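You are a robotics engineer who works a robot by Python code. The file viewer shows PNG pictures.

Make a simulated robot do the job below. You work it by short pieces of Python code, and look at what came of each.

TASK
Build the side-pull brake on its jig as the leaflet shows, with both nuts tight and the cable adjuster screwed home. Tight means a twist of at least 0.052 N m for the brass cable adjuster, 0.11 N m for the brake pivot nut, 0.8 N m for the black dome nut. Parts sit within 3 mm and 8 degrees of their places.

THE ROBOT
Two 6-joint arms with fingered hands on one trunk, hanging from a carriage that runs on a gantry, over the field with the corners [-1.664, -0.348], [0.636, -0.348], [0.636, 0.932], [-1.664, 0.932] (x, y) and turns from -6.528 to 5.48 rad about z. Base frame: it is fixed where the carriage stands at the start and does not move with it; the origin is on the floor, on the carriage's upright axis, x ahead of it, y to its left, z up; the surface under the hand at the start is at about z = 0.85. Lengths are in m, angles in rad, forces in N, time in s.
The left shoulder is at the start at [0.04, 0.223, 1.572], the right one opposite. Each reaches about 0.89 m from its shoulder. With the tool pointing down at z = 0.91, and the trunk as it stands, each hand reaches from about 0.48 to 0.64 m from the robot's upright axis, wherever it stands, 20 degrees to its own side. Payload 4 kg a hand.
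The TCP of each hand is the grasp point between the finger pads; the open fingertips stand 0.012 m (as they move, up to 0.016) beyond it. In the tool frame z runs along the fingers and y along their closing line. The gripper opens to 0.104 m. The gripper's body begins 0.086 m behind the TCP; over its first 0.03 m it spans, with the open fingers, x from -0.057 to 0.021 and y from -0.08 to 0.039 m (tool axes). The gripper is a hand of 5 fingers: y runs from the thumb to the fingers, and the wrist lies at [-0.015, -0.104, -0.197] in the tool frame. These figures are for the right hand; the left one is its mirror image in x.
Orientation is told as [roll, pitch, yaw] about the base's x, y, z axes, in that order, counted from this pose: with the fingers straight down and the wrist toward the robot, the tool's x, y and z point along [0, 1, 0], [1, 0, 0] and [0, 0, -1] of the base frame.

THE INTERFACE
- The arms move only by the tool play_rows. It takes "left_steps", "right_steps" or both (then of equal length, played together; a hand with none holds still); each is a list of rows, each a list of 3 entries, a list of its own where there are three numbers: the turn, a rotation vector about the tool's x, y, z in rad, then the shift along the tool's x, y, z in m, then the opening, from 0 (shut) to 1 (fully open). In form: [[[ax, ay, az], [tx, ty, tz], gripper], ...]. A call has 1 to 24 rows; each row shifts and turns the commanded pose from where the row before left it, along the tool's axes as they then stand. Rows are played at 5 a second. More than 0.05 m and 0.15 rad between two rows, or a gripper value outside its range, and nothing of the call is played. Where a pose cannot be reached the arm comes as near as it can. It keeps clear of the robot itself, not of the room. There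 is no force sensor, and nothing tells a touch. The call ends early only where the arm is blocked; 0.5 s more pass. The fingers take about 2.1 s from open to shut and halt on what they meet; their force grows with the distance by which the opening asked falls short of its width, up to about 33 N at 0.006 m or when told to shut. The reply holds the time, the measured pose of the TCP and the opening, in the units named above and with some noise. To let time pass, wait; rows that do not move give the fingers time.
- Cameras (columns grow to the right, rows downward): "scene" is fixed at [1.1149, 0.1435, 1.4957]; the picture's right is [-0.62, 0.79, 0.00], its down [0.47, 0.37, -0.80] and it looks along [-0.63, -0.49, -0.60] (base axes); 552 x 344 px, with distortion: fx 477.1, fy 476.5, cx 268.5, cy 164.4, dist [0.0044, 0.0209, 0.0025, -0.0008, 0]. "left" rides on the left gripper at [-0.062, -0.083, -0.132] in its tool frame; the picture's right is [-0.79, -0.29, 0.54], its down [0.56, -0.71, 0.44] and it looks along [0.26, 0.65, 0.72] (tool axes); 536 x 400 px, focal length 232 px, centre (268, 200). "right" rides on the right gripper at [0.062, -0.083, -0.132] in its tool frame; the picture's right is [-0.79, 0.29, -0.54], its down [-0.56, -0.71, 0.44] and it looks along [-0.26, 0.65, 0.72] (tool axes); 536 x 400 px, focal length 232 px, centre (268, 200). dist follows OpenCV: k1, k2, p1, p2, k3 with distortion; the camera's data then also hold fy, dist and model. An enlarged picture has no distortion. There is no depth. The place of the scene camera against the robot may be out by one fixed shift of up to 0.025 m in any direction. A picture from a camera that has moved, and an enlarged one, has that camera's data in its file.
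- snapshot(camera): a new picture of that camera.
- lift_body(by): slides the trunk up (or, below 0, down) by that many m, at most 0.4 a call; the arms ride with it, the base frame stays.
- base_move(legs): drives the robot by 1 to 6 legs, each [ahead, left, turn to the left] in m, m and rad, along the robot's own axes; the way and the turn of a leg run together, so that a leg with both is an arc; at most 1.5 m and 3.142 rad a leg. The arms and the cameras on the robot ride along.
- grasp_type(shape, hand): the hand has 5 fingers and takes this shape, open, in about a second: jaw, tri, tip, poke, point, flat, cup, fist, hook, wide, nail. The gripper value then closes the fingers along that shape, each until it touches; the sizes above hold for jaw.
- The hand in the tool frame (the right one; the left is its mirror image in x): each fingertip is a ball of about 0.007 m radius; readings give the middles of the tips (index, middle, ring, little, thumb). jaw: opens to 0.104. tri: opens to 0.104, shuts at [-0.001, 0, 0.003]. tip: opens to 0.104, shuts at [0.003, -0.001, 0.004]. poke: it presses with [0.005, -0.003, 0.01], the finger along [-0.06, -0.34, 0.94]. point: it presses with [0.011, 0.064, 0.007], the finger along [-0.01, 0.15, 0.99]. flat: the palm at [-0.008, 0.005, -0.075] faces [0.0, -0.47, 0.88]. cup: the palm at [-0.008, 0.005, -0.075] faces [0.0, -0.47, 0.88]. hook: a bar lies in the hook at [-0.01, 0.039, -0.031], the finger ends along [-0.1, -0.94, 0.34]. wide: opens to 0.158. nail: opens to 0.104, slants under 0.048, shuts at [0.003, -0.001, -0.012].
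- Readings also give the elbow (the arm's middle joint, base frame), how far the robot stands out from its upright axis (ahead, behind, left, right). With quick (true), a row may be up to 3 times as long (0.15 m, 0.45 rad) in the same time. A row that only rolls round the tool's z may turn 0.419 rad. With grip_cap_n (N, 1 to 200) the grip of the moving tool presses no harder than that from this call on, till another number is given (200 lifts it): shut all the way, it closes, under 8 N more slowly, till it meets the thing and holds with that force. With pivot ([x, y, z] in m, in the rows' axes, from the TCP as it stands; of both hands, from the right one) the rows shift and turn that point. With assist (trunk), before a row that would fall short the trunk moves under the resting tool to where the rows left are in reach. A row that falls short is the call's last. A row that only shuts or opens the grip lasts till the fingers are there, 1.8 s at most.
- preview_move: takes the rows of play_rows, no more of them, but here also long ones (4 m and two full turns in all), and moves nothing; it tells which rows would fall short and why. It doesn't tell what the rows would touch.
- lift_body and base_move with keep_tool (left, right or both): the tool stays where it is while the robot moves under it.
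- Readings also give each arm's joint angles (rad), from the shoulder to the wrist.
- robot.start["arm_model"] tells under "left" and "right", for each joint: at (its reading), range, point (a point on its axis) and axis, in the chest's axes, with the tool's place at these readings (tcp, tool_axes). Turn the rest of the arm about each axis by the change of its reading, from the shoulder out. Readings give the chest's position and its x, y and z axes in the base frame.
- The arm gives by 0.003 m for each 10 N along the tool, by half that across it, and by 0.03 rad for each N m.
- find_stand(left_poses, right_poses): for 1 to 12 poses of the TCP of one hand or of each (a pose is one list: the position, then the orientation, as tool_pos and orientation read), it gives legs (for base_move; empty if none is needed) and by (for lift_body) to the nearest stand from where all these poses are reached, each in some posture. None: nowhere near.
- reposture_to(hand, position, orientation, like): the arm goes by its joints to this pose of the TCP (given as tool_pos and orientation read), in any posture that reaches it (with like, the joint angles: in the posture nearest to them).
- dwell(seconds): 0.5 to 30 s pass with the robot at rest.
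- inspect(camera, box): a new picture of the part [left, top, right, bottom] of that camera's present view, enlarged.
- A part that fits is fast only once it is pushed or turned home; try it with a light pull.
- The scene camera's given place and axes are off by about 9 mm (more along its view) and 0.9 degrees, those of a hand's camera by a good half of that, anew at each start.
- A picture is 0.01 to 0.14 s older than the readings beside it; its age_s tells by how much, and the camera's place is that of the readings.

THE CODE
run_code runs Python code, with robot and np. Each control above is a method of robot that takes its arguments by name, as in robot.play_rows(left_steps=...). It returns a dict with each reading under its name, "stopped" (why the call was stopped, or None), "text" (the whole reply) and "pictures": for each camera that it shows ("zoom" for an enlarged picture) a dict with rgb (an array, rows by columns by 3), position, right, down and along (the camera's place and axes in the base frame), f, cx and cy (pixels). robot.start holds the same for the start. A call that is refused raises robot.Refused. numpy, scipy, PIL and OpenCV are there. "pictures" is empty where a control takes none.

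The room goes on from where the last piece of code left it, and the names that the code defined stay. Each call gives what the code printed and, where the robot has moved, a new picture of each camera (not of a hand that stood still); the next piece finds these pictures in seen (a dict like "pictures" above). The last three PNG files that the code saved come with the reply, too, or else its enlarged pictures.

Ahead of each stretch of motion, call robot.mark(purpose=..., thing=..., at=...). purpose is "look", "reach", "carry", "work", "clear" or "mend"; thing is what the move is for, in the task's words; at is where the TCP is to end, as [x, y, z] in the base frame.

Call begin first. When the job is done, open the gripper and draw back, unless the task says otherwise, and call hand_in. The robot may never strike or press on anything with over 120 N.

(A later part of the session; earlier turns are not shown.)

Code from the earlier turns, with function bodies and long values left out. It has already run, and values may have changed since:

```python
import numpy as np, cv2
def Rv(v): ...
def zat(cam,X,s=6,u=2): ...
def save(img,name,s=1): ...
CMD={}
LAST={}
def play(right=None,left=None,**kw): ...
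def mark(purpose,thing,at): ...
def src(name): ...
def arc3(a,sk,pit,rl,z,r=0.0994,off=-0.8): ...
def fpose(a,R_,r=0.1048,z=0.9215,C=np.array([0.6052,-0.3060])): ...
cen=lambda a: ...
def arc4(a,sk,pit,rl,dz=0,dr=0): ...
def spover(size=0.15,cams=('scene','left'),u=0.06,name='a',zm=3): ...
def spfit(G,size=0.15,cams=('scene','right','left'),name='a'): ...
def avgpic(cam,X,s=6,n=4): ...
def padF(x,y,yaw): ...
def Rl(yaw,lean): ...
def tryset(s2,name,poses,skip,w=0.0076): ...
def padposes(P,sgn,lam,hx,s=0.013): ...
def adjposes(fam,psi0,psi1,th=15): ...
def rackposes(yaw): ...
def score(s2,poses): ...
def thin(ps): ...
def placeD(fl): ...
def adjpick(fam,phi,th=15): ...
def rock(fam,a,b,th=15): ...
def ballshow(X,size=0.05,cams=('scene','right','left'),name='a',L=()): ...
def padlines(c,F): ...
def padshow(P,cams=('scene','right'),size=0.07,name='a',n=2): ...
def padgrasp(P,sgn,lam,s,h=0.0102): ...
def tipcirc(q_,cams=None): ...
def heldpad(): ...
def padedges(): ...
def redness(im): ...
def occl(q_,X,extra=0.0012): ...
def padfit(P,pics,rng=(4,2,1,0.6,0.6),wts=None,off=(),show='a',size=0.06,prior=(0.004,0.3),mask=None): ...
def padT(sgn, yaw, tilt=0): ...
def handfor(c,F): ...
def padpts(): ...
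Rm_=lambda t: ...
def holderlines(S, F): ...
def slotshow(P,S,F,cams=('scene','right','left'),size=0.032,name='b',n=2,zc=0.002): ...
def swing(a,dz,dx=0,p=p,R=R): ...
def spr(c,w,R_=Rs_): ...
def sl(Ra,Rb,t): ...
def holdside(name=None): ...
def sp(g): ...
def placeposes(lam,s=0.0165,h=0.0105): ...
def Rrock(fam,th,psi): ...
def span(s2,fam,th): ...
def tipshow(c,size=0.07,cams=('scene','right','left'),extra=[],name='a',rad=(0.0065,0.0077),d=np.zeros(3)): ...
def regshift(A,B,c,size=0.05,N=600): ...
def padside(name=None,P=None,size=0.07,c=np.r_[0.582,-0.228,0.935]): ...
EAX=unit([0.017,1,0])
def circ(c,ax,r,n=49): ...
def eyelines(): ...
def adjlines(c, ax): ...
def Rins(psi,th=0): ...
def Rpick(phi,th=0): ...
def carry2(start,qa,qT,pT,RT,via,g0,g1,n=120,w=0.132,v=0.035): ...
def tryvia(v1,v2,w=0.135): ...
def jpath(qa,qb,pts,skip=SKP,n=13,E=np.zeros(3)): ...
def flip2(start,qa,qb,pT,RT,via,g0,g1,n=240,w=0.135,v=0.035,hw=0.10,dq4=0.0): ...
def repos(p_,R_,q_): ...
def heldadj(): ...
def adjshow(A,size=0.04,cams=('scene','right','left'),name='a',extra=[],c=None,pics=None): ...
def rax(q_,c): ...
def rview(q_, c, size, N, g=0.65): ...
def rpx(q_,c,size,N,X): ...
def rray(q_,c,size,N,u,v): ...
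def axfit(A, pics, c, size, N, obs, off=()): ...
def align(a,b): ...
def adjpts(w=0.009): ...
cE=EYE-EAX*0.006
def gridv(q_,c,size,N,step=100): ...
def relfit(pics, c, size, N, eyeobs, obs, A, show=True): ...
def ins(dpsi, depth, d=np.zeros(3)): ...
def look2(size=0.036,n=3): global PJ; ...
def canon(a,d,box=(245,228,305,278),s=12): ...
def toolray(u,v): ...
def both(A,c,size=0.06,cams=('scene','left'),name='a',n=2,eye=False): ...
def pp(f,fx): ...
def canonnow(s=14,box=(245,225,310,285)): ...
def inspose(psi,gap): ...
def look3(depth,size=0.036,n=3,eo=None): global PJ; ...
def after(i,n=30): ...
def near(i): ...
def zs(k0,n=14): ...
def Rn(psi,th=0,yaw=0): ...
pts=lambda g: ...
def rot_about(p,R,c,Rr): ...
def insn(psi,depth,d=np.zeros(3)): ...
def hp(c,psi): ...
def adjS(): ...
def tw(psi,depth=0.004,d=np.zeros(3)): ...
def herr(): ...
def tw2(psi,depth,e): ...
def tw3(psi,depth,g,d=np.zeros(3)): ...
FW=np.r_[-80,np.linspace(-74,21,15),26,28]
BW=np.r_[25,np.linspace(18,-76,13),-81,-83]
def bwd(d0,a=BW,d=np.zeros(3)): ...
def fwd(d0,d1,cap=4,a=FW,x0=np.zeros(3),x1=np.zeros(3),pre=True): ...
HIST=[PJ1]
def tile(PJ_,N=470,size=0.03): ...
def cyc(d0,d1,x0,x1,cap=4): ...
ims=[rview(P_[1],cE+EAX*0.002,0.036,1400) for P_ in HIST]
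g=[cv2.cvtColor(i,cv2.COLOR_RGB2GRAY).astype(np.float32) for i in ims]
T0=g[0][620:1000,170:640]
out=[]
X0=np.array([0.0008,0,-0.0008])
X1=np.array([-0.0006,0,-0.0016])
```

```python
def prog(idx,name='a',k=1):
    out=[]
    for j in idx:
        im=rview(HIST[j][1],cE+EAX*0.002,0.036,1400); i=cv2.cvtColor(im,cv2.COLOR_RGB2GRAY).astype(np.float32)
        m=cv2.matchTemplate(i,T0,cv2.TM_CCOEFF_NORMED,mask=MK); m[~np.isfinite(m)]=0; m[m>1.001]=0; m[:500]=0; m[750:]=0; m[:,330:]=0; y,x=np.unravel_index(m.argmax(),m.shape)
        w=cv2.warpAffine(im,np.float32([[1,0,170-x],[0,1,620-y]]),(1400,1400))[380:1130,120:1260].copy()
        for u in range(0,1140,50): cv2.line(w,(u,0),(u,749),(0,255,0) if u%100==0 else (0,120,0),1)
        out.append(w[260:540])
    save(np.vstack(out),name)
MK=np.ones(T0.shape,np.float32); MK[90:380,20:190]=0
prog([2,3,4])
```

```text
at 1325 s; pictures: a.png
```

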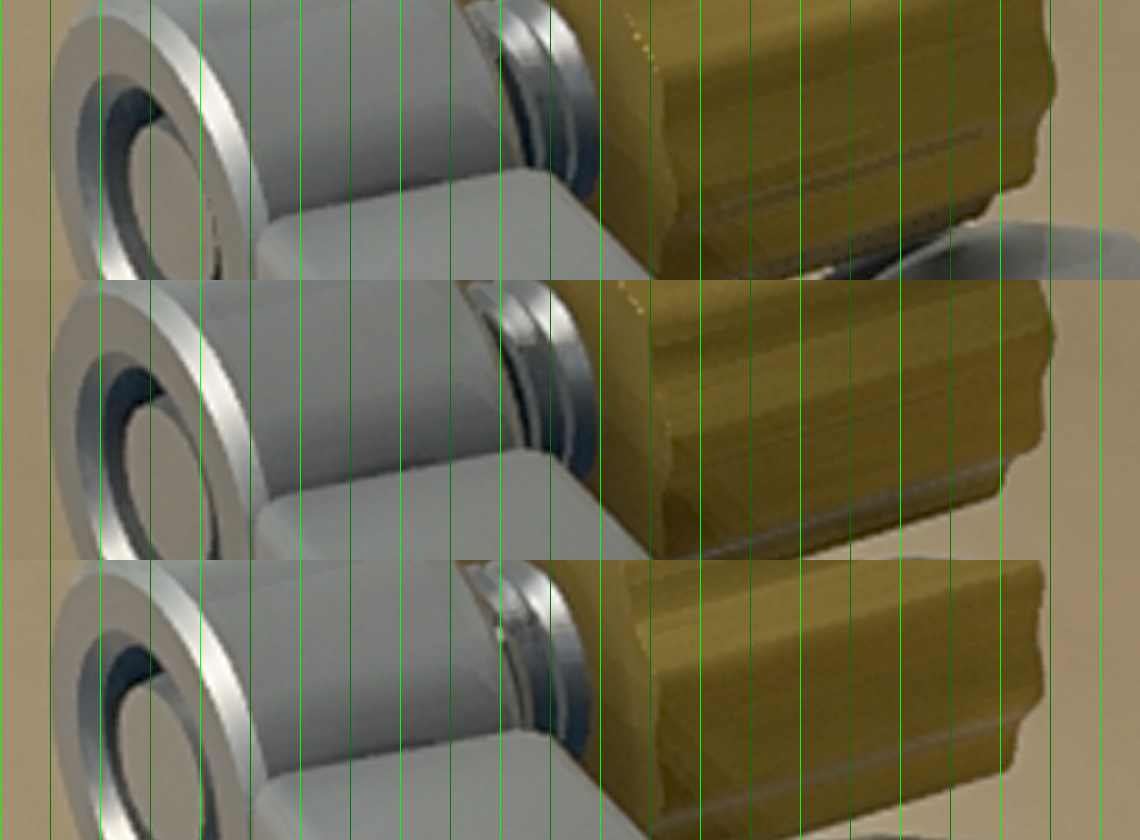

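```python
d0,d1=0.0110,0.0100
bwd(d0,d=X0); HIST.append([avgpic('scene',cE,6,2),zat('left',cE,6,1)])
a=FW; s=(a-a[0])/(a[-1]-a[0]); rows=[tw3(BW[-1],d0,0,X0)]+[tw3(x,d0+(d1-d0)*k,0.0,X0+(X1-X0)*k) for x,k in zip(a,s)]
mark('work','brass cable adjuster, screwed in',rows[-1][0]); ims=[]
for seg in (rows[:1],rows[1:4],rows[4:9],rows[9:]):
    play(left=seg,grip_cap_n=6); print(np.array(LAST['left_fingertips'])[[0,4]].ravel()); ims.append(canonnow(14)[30:450])
save(np.vstack([np.hstack(ims[:2]),np.hstack(ims[2:])]),'b')
```

```text
left t=1330.1 pos [ 0.6766 -0.3455  0.9152] rpy [  69.4   69.1 -107.8] w 0.02 err mm [ 0.4 -0.1  2.2] deg [-0.02  0.36 -0.55] q [ 0.25  0.06  0.92 -0.78 -1.43 -0.7 ] zc 1.4728
[-0.0076  0.0163 -0.0119 -0.0004 -0.0163 -0.0129] [ 0.4899 -0.0659  2.2054]
left t=1331.8 pos [ 0.6768 -0.3456  0.9151] rpy [  69.2   69.1 -108. ] w 0.0125 err mm [ 0.6 -0.2  2. ] deg [-0.05  0.46 -0.53] q [ 0.25  0.06  0.92 -0.78 -1.43 -0.7 ] zc 1.4728
[-0.0067  0.0148 -0.0122 -0.0008 -0.0088 -0.0134]
left t=1332.9 pos [ 0.6748 -0.3444  0.9119] rpy [  37.2   60.8 -137.4] w 0.012 err mm [-1.1  0.2  1.9] deg [ 0.06  0.25 -0.77] q [ 0.16  0.12  1.21 -0.46 -1.45 -0.83] zc 1.4728
[-0.0076  0.0144 -0.0125 -0.0008 -0.0088 -0.0134]
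left t=1334.3 pos [ 0.6736 -0.3418  0.9067] rpy [   9.9   32.  -157.7] w 0.0105 err mm [-0.6  2.   2. ] deg [ 0.01  0.17 -0.47] q [-0.01  0.42  1.57  0.38 -1.4  -0.82] zc 1.4728
[-0.0074  0.0129 -0.0122  0.0005 -0.0088 -0.015 ]
left t=1336.7 pos [ 0.6645 -0.3447  0.905 ] rpy [ -12.9  -25.4 -159.3] w 0.0105 err mm [-1.   0.3  2.8] deg [-0.18  0.36 -0.49] q [ 0.11  0.75  0.85  2.   -1.31 -1.68] zc 1.4728
[-0.0071  0.014  -0.0121  0.0005 -0.0088 -0.015 ]
at 1337 s; pictures: scene, b.png
```

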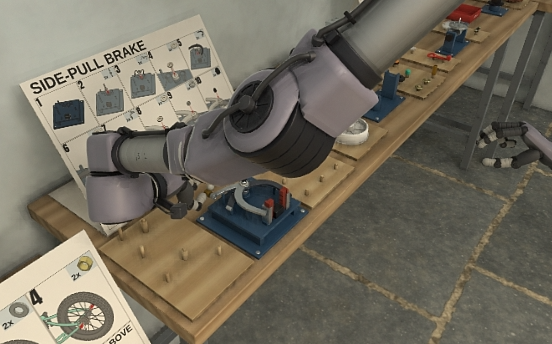

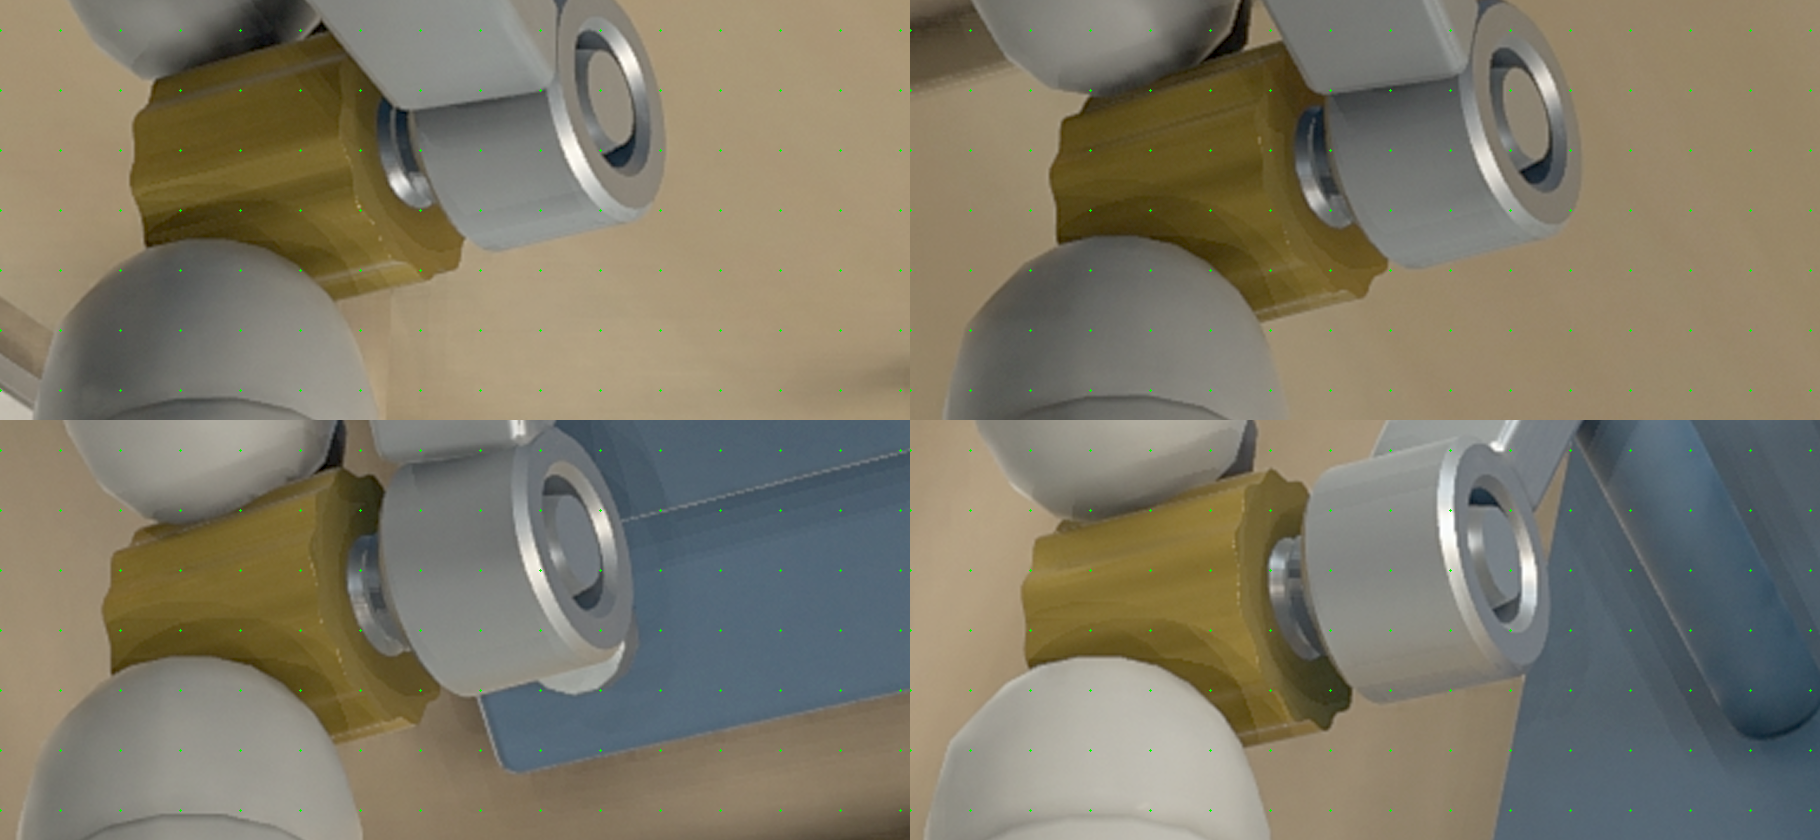

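```python
ims=[cyc(0.0110,0.0100,X0,X1,6) for k in range(4)]; save(np.vstack(ims[1::2]),'b'); prog([5,6,7,8,9])
```

```text
left t=1341.4 pos [ 0.6764 -0.345   0.9149] rpy [  69.7   68.9 -107.5] w 0.0194 err mm [0.3 0.4 1.8] deg [-0.26  0.31 -0.54] q [ 0.25  0.06  0.92 -0.78 -1.43 -0.7 ] zc 1.4728
[-0.0074  0.0152 -0.0116 -0.0017 -0.0169 -0.0147] [0.3158 0.431  1.8578]
left t=1346.1 pos [ 0.6654 -0.3448  0.906 ] rpy [ -13.2  -25.3 -159.6] w 0.0086 err mm [-0.1  0.2  3.8] deg [ 0.06  0.32 -0.85] q [ 0.12  0.75  0.84  2.   -1.32 -1.67] zc 1.4728
[-0.0069  0.0118 -0.0111 -0.0002 -0.0101 -0.0123] [-0.0101  0.1859  3.814 ]
left t=1350.9 pos [ 0.6756 -0.3457  0.9156] rpy [  69.9   69.4 -107.5] w 0.0189 err mm [-0.5 -0.3  2.6] deg [ 0.14  0.13 -0.66] q [ 0.26  0.05  0.92 -0.78 -1.44 -0.7 ] zc 1.4728
[-0.0069  0.0165 -0.0114  0.0001 -0.017  -0.0134] [-0.4838 -0.2481  2.5948]
left t=1356.2 pos [ 0.6664 -0.344   0.9067] rpy [ -13.   -25.3 -159.6] w 0.01 err mm [0.9 1.1 4.5] deg [-0.07  0.33 -0.77] q [ 0.11  0.75  0.85  2.   -1.31 -1.67] zc 1.4729
[-0.0067  0.0135 -0.0123 -0.0001 -0.0091 -0.0128] [1.033  1.0489 4.4933]
left t=1360.9 pos [ 0.6761 -0.3455  0.9151] rpy [  69.9   69.  -107.8] w 0.0207 err mm [-0.1 -0.1  2. ] deg [-0.22  0.25 -0.94] q [ 0.25  0.06  0.92 -0.78 -1.43 -0.7 ] zc 1.4728
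[-0.007   0.0169 -0.0117 -0.0002 -0.0176 -0.014 ] [ 0.0101 -0.0068  2.0209]
left t=1366.6 pos [ 0.6664 -0.345   0.9057] rpy [ -13.1  -25.5 -159.6] w 0.0108 err mm [0.9 0.1 3.6] deg [-0.05  0.5  -0.84] q [ 0.12  0.75  0.84  2.   -1.32 -1.68] zc 1.4729
[-0.0071  0.014  -0.0126 -0.0005 -0.0086 -0.0137] [1.0614 0.0686 3.5332]
left t=1371.3 pos [ 0.6752 -0.3452  0.9165] rpy [  70.    69.3 -107.5] w 0.0201 err mm [-1.   0.2  3.4] deg [ 0.05  0.14 -0.77] q [ 0.25  0.05  0.92 -0.78 -1.44 -0.7 ] zc 1.4728
[-0.0069  0.0163 -0.0117  0.0006 -0.0184 -0.0133] [-0.8784  0.2625  3.4598]
left t=1376.8 pos [ 0.6662 -0.3453  0.9067] rpy [ -13.2  -25.5 -159.5] w 0.0101 err mm [ 0.6 -0.2  4.5] deg [ 0.06  0.53 -0.74] q [ 0.12  0.75  0.83  2.   -1.32 -1.68] zc 1.4728
[-0.0066  0.0136 -0.0124 -0.0005 -0.009  -0.0125] [ 0.7901 -0.2625  4.5233]
at 1377 s; pictures: scene, b.png, a.png
```

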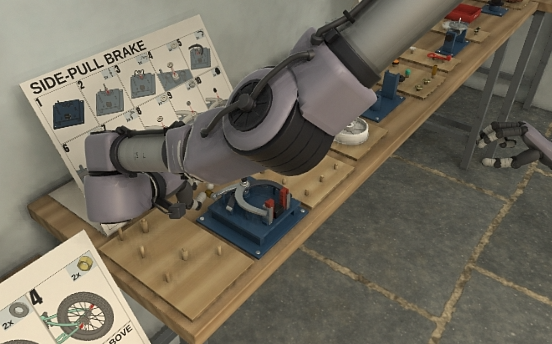

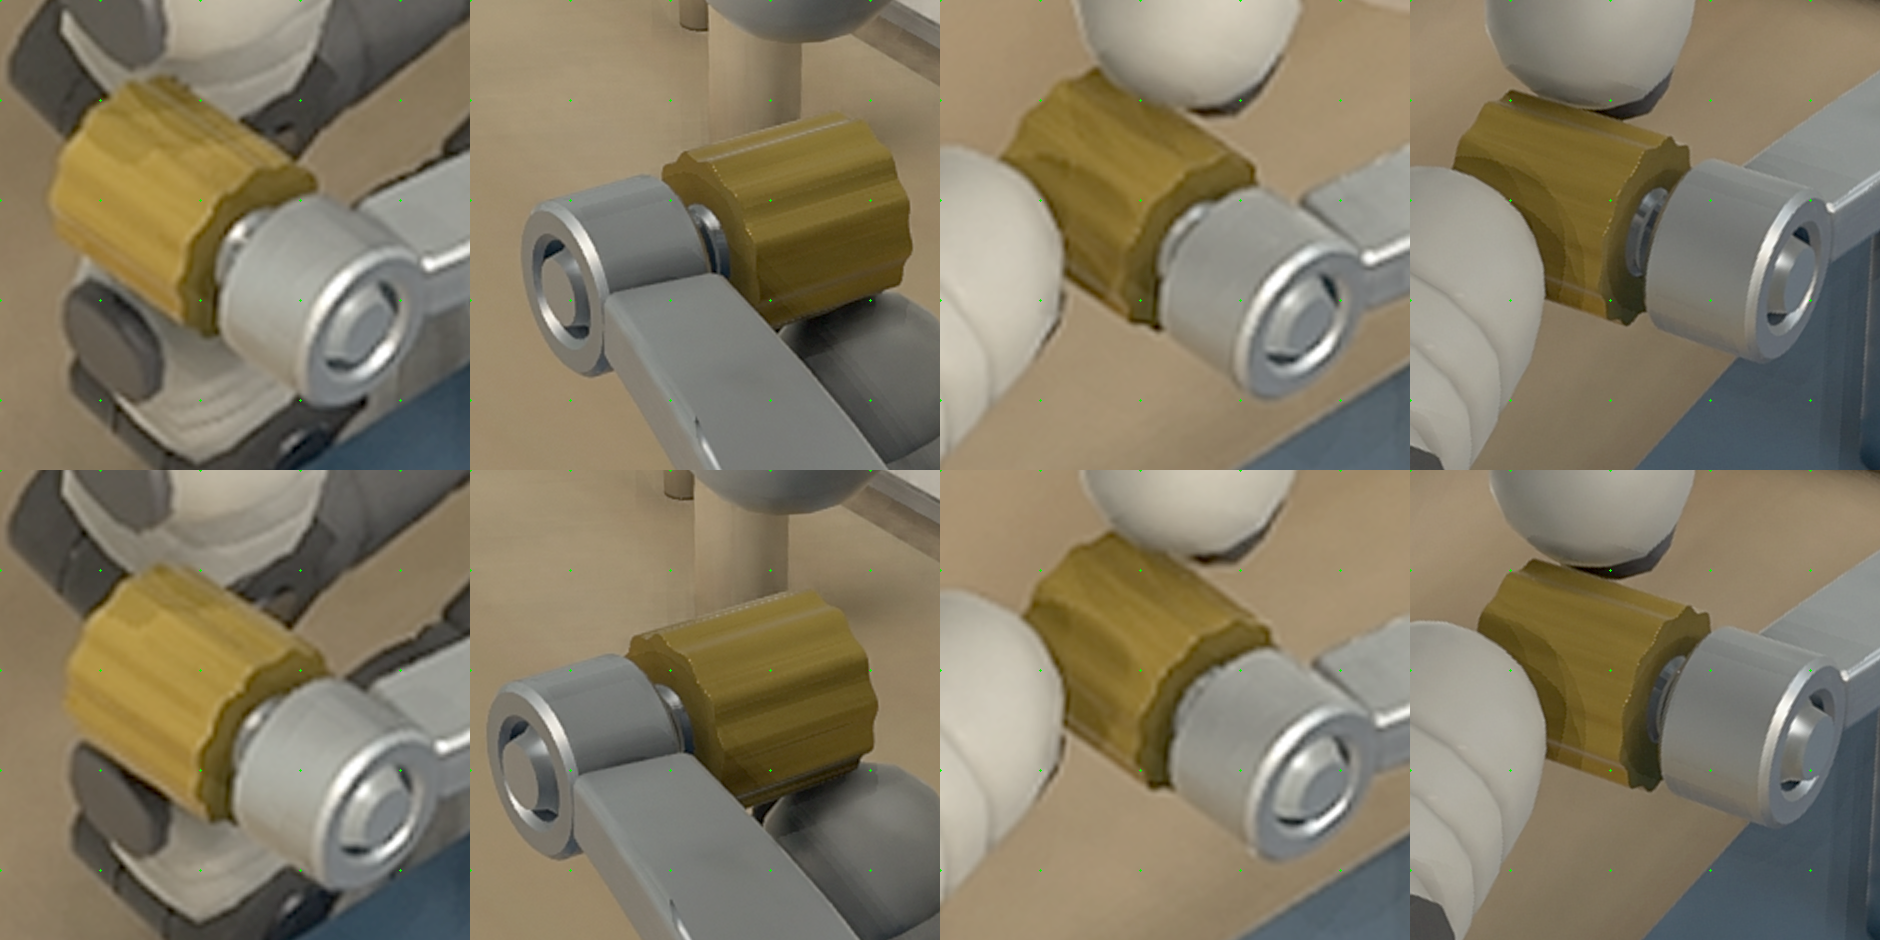

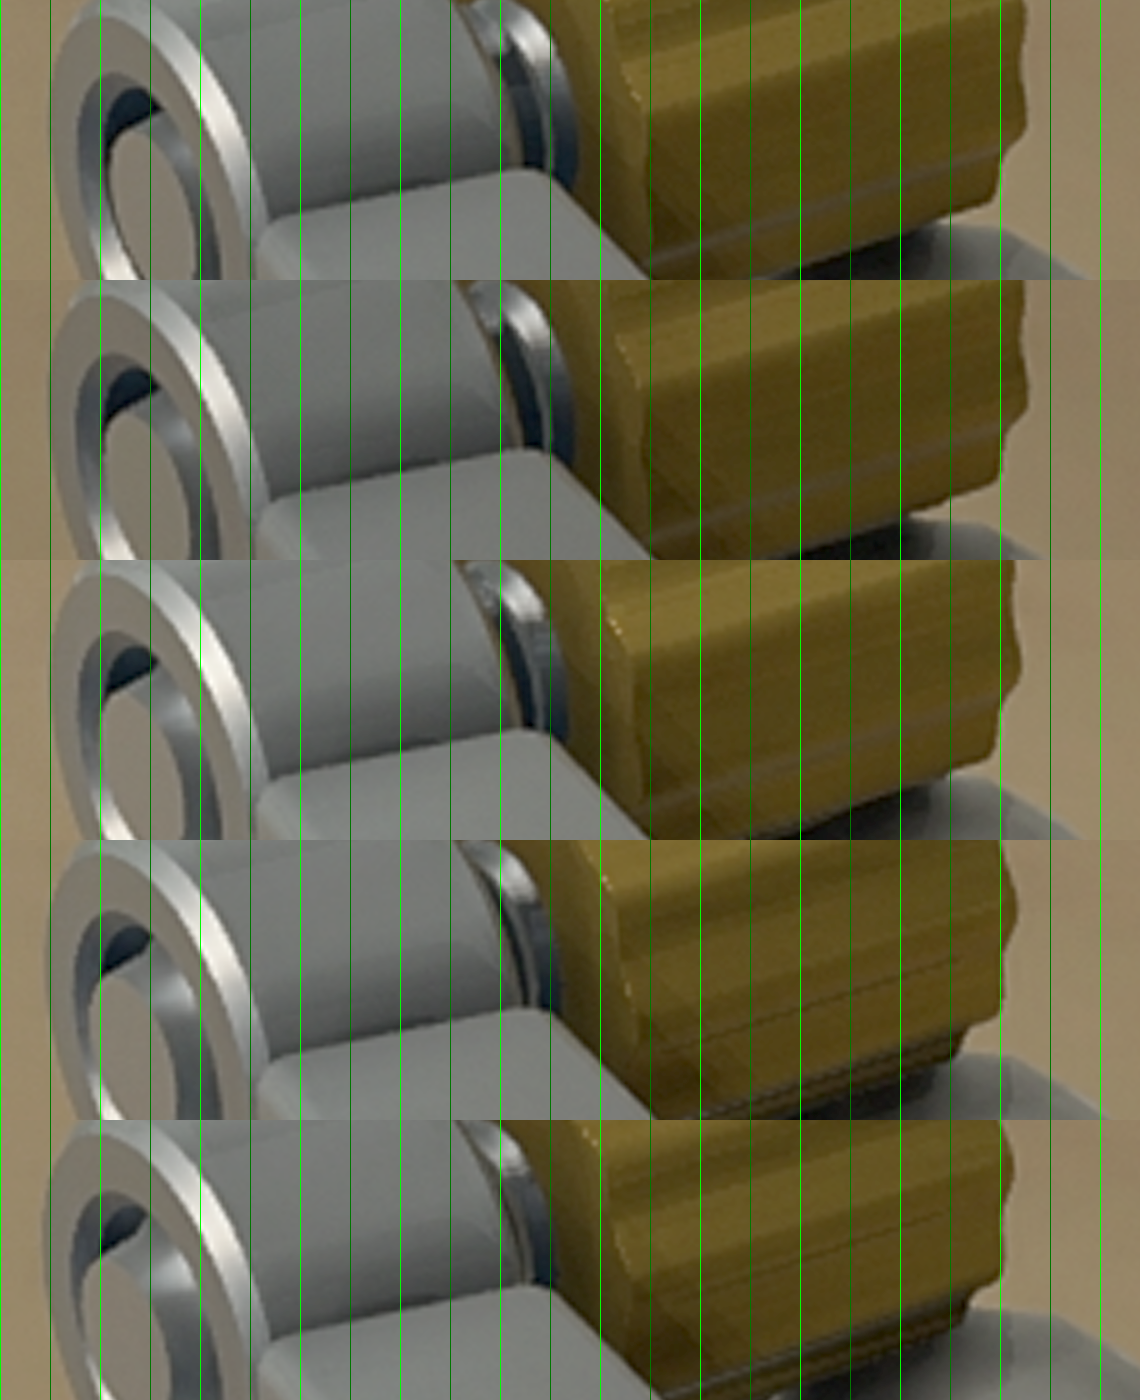

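```python
src('torows')
def rebase(dp,dr=np.zeros(3)):
    p,R=CMD['left']; CMD['left']=(p+np.array(dp)/1000,Rv(np.radians(dr))@R)
rebase([0.7,-1.0,3.0],np.array([0,0.3,-0.7]))
ims=[cyc(0.0110,0.0100,X0,X1,6) for k in range(3)]; save(np.vstack([ims[0],ims[2]]),'b'); prog([9,10,11,12])
```

```text
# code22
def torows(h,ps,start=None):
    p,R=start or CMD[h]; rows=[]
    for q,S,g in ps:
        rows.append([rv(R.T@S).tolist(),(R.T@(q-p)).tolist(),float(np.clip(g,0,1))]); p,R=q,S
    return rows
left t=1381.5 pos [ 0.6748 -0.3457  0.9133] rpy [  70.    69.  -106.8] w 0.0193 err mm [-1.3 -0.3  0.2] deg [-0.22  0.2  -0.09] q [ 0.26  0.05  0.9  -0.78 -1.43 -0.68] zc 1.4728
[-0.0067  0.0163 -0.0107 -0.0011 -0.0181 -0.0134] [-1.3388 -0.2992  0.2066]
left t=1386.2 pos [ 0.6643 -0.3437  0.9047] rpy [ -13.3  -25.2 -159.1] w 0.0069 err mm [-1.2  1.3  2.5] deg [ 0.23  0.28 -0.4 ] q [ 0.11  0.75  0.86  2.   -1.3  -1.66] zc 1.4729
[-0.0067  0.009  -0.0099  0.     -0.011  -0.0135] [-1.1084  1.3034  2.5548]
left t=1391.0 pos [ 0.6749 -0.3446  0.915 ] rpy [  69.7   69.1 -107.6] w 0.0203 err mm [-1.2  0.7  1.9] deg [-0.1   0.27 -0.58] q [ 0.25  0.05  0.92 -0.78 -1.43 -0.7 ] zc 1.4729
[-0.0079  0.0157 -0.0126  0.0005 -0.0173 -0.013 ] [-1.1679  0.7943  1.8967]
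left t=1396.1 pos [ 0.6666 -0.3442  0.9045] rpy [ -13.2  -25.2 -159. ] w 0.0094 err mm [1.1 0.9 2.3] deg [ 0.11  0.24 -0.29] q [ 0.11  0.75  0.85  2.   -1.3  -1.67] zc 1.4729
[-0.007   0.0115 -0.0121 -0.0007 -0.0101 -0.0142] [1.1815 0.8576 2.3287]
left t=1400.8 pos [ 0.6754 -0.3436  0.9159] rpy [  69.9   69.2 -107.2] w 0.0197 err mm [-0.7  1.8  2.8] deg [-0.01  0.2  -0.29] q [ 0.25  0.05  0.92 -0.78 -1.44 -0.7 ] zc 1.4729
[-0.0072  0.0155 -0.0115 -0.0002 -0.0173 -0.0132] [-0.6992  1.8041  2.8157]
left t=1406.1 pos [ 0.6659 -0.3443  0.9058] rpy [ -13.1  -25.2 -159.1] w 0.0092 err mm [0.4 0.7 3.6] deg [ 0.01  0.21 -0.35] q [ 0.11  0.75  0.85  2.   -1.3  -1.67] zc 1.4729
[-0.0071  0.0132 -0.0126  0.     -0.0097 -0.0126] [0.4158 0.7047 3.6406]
at 1406 s; pictures: scene, b.png, a.png
```

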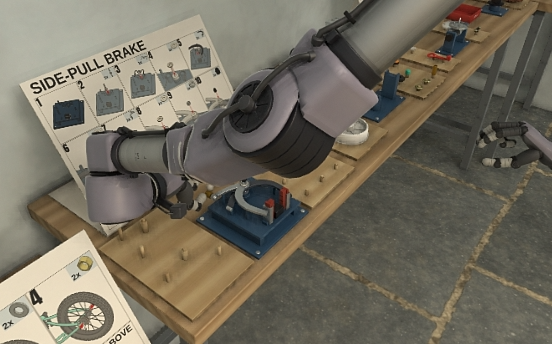

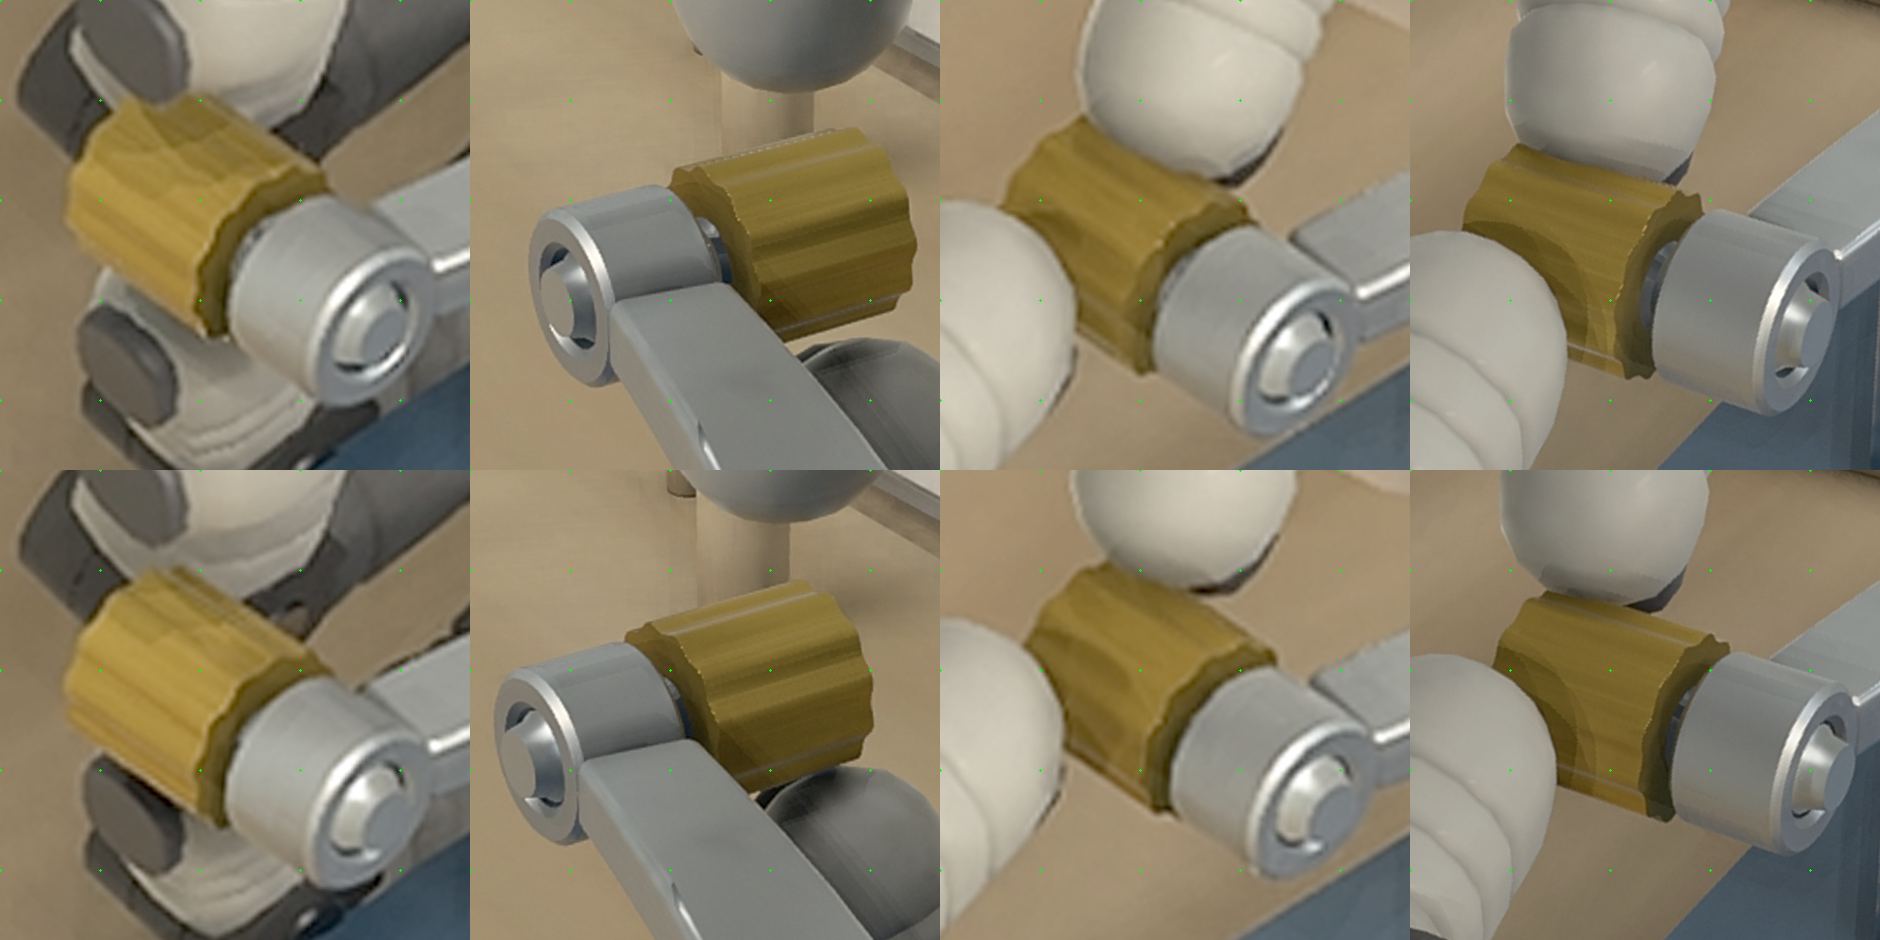

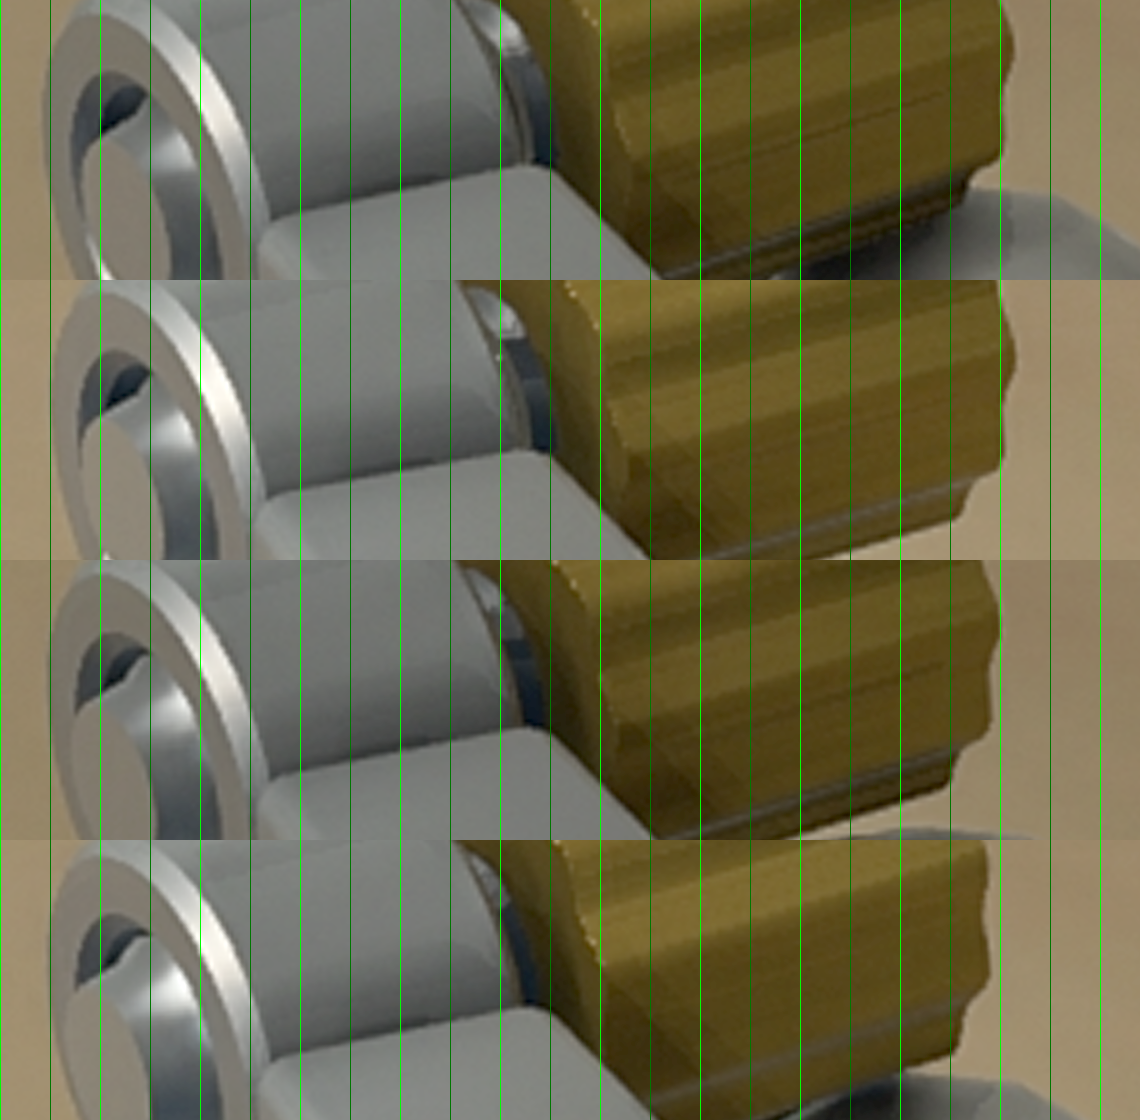

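```python
E83=np.array([-1.0,1.5,0.0]); E28=np.array([-0.3,1.6,1.4])
def sync(ref,k=0.7): rebase(k*(herr()*1000-ref))
def cyc(d0,d1,x0,x1,cap=4):
    sync(E28,0.6); bwd(d0,d=x0); P_=[avgpic('scene',cE,6,2),zat('left',cE,6,1)]; HIST.append(P_)
    sync(E83,0.6); fwd(d0,d1,x0=x0,x1=x1,pre=False,cap=cap); Q_=[avgpic('scene',cE,6,2),zat('left',cE,6,1)]
    return np.hstack([tile(P_),tile(Q_)])
ims=[cyc(0.0112,0.0104,X0,X1,6) for k in range(4)]; save(np.vstack([ims[1],ims[3]]),'b'); prog([12,13,14,15,16])
```

```text
left t=1410.9 pos [ 0.6742 -0.3447  0.9157] rpy [  69.5   69.4 -107.4] w 0.0201 err mm [-2.   0.5  2.6] deg [ 0.18  0.26 -0.25] q [ 0.26  0.05  0.91 -0.78 -1.44 -0.7 ] zc 1.4729
[-0.0063  0.0167 -0.012  -0.0023 -0.0184 -0.0136] [-1.9486  0.5286  2.6369]
left t=1415.1 pos [ 0.665  -0.3421  0.9027] rpy [ -13.2  -25.3 -159.4] w 0.0067 err mm [-0.5  2.6  0.5] deg [ 0.08  0.28 -0.63] q [ 0.1   0.74  0.85  2.   -1.3  -1.67] zc 1.4729
[-0.006   0.01   -0.0121  0.0002 -0.0124 -0.0133] [-0.4024  2.532   0.5361]
left t=1419.9 pos [ 0.6757 -0.3448  0.9128] rpy [  69.7   68.9 -107.7] w 0.0204 err mm [-0.5  0.3 -0.3] deg [-0.24  0.34 -0.68] q [ 0.25  0.05  0.91 -0.78 -1.42 -0.69] zc 1.4729
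[-0.0063  0.0162 -0.0122 -0.0001 -0.0183 -0.0141] [-0.397   0.4339 -0.3139]
left t=1424.9 pos [ 0.6659 -0.3424  0.9037] rpy [ -13.5  -25.  -159.1] w 0.0072 err mm [0.4 2.3 1.5] deg [ 0.43  0.16 -0.45] q [ 0.1   0.75  0.86  2.   -1.3  -1.66] zc 1.4729
[-0.0069  0.0101 -0.0119 -0.0009 -0.0118 -0.0132] [0.4647 2.1855 1.5268]
left t=1429.7 pos [ 0.6756 -0.3446  0.9145] rpy [  69.8   69.  -107.4] w 0.0202 err mm [-0.5  0.6  1.5] deg [-0.17  0.26 -0.56] q [ 0.25  0.05  0.92 -0.79 -1.43 -0.7 ] zc 1.4728
[-0.0073  0.0166 -0.0126  0.0001 -0.0176 -0.0129] [-0.4914  0.6452  1.4668]
left t=1433.8 pos [ 0.6649 -0.3414  0.9045] rpy [ -13.4  -25.4 -159.4] w 0.0076 err mm [-0.7  3.3  2.3] deg [ 0.23  0.51 -0.76] q [ 0.11  0.75  0.85  2.   -1.31 -1.67] zc 1.4728
[-0.0071  0.0099 -0.0118 -0.0009 -0.0118 -0.0133] [-0.5238  3.2009  2.2821]
left t=1438.5 pos [ 0.6746 -0.3438  0.9126] rpy [  69.5   68.9 -107.7] w 0.0206 err mm [-1.5  1.4 -0.5] deg [-0.24  0.41 -0.44] q [ 0.25  0.05  0.91 -0.78 -1.43 -0.69] zc 1.4728
[-0.0073  0.0171 -0.0123  0.0003 -0.0176 -0.0132] [-1.5005  1.4269 -0.4239]
left t=1443.4 pos [ 0.6656 -0.342   0.9049] rpy [ -13.3  -25.3 -159.5] w 0.0083 err mm [0.1 2.7 2.7] deg [ 0.16  0.38 -0.76] q [ 0.11  0.75  0.85  2.   -1.31 -1.67] zc 1.4729
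[-0.0075  0.0106 -0.0119 -0.0002 -0.0107 -0.013 ] [0.1931 2.6232 2.6702]
at 1443 s; pictures: scene, b.png, a.png
```

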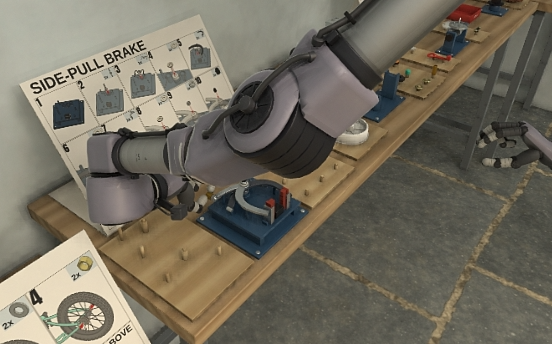

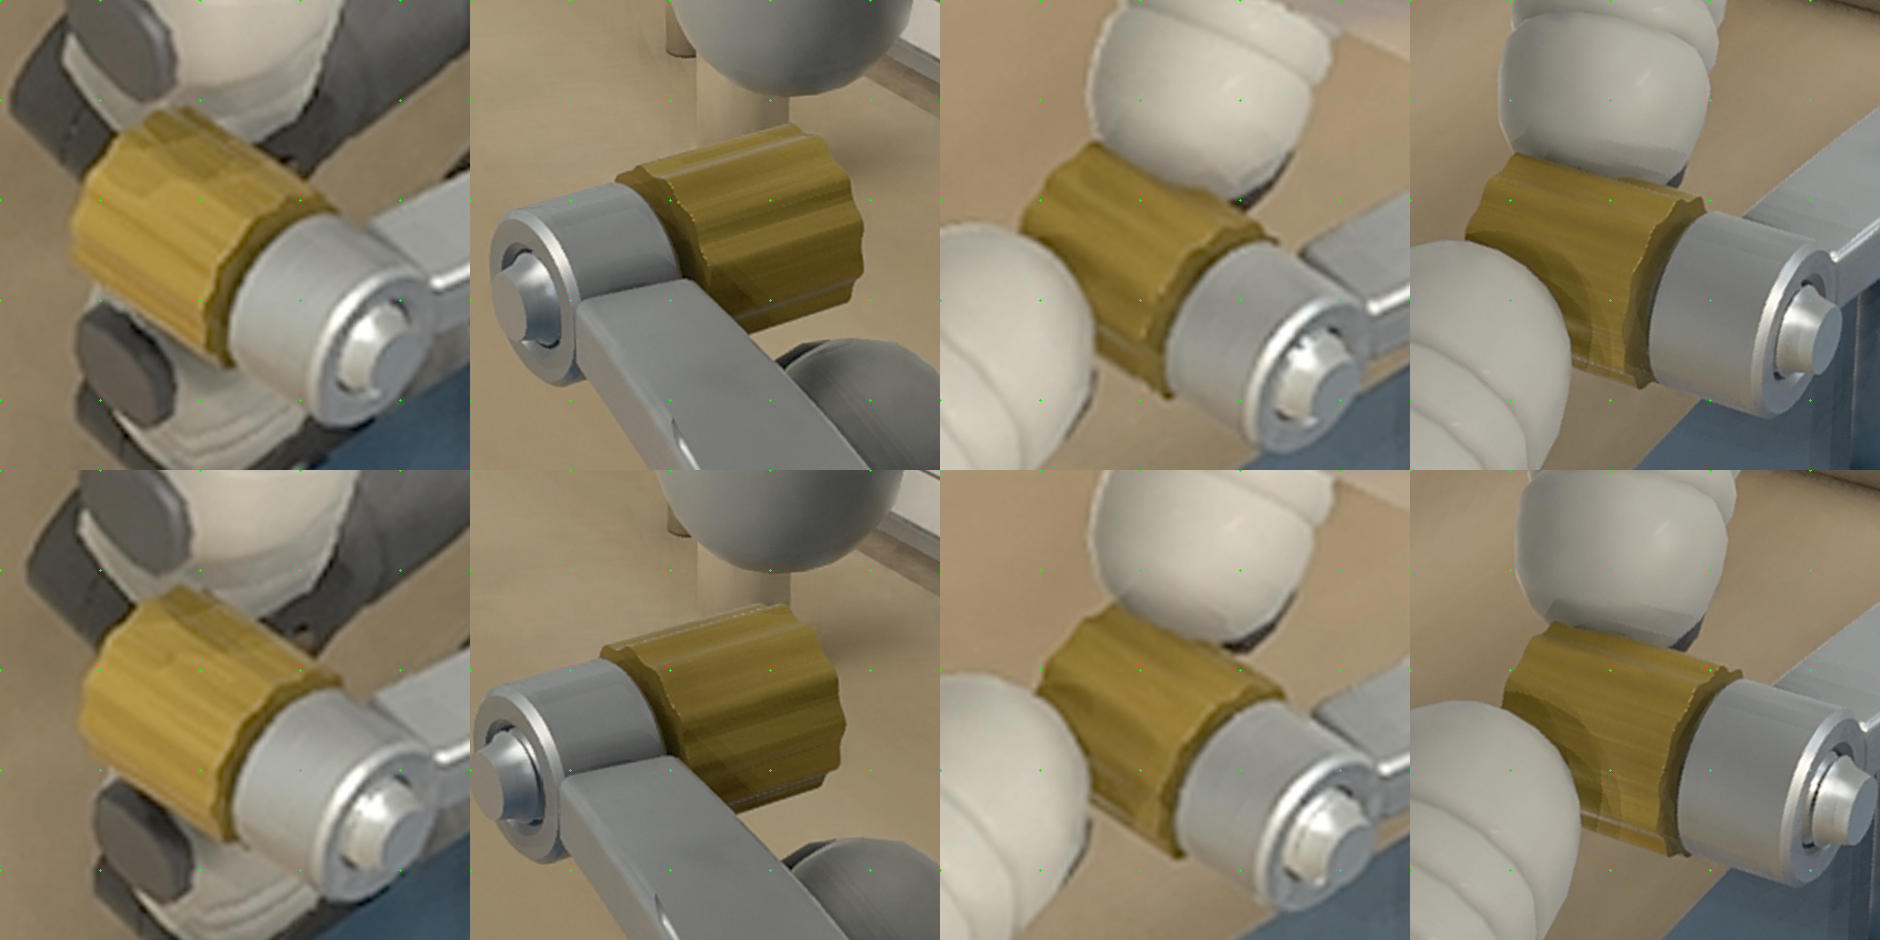

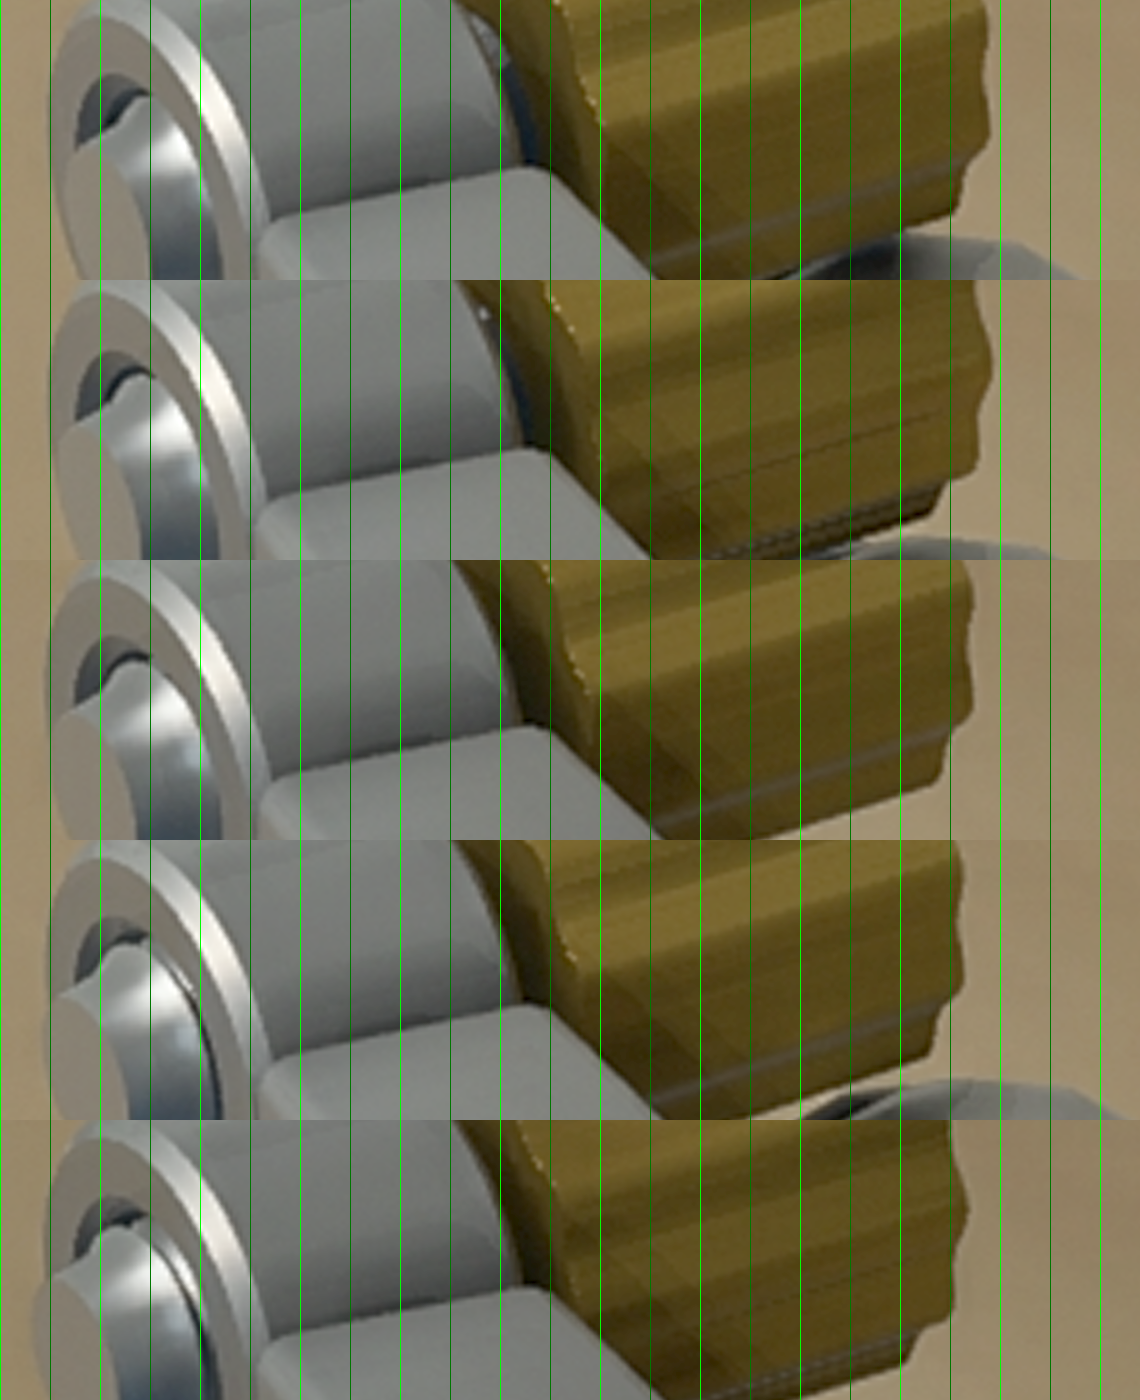

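```python
ims=[cyc(0.0120,0.0102,X0,X1,6) for k in range(2)]; save(np.vstack(ims),'b'); prog([16,17,18])
```

```text
left t=1448.1 pos [ 0.6753 -0.3444  0.9145] rpy [  69.7   68.6 -107.4] w 0.0198 err mm [-0.8 -0.   1.4] deg [-0.52  0.42 -0.38] q [ 0.25  0.05  0.92 -0.79 -1.43 -0.69] zc 1.4728
[-0.0068  0.0169 -0.0114 -0.0001 -0.0179 -0.0126] [-0.8089  0.0346  1.3661]
left t=1452.4 pos [ 0.6649 -0.3411  0.9021] rpy [ -13.3  -25.2 -159.6] w 0.0084 err mm [-0.7  3.7 -0.1] deg [ 0.25  0.26 -0.89] q [ 0.12  0.74  0.84  2.   -1.32 -1.68] zc 1.4728
[-0.0073  0.0099 -0.0112 -0.001  -0.0117 -0.0142] [-0.5412  3.671  -0.0611]
left t=1457.1 pos [ 0.6738 -0.3441  0.9155] rpy [  69.5   68.6 -107.7] w 0.0199 err mm [-2.4  0.2  2.4] deg [-0.52  0.48 -0.54] q [ 0.25  0.05  0.93 -0.79 -1.43 -0.69] zc 1.4728
[-0.0067  0.0158 -0.0114 -0.0001 -0.0179 -0.0134] [-2.3081  0.2998  2.4417]
left t=1461.4 pos [ 0.6671 -0.3419  0.9032] rpy [ -13.3  -25.4 -159.3] w 0.0095 err mm [1.5 3.  1. ] deg [ 0.16  0.42 -0.61] q [ 0.12  0.74  0.83  2.   -1.32 -1.68] zc 1.4728
[-0.0068  0.0123 -0.0118  0.0003 -0.0094 -0.0137] [1.6477 2.9141 1.0341]
at 1461 s; pictures: scene, b.png, a.png
```

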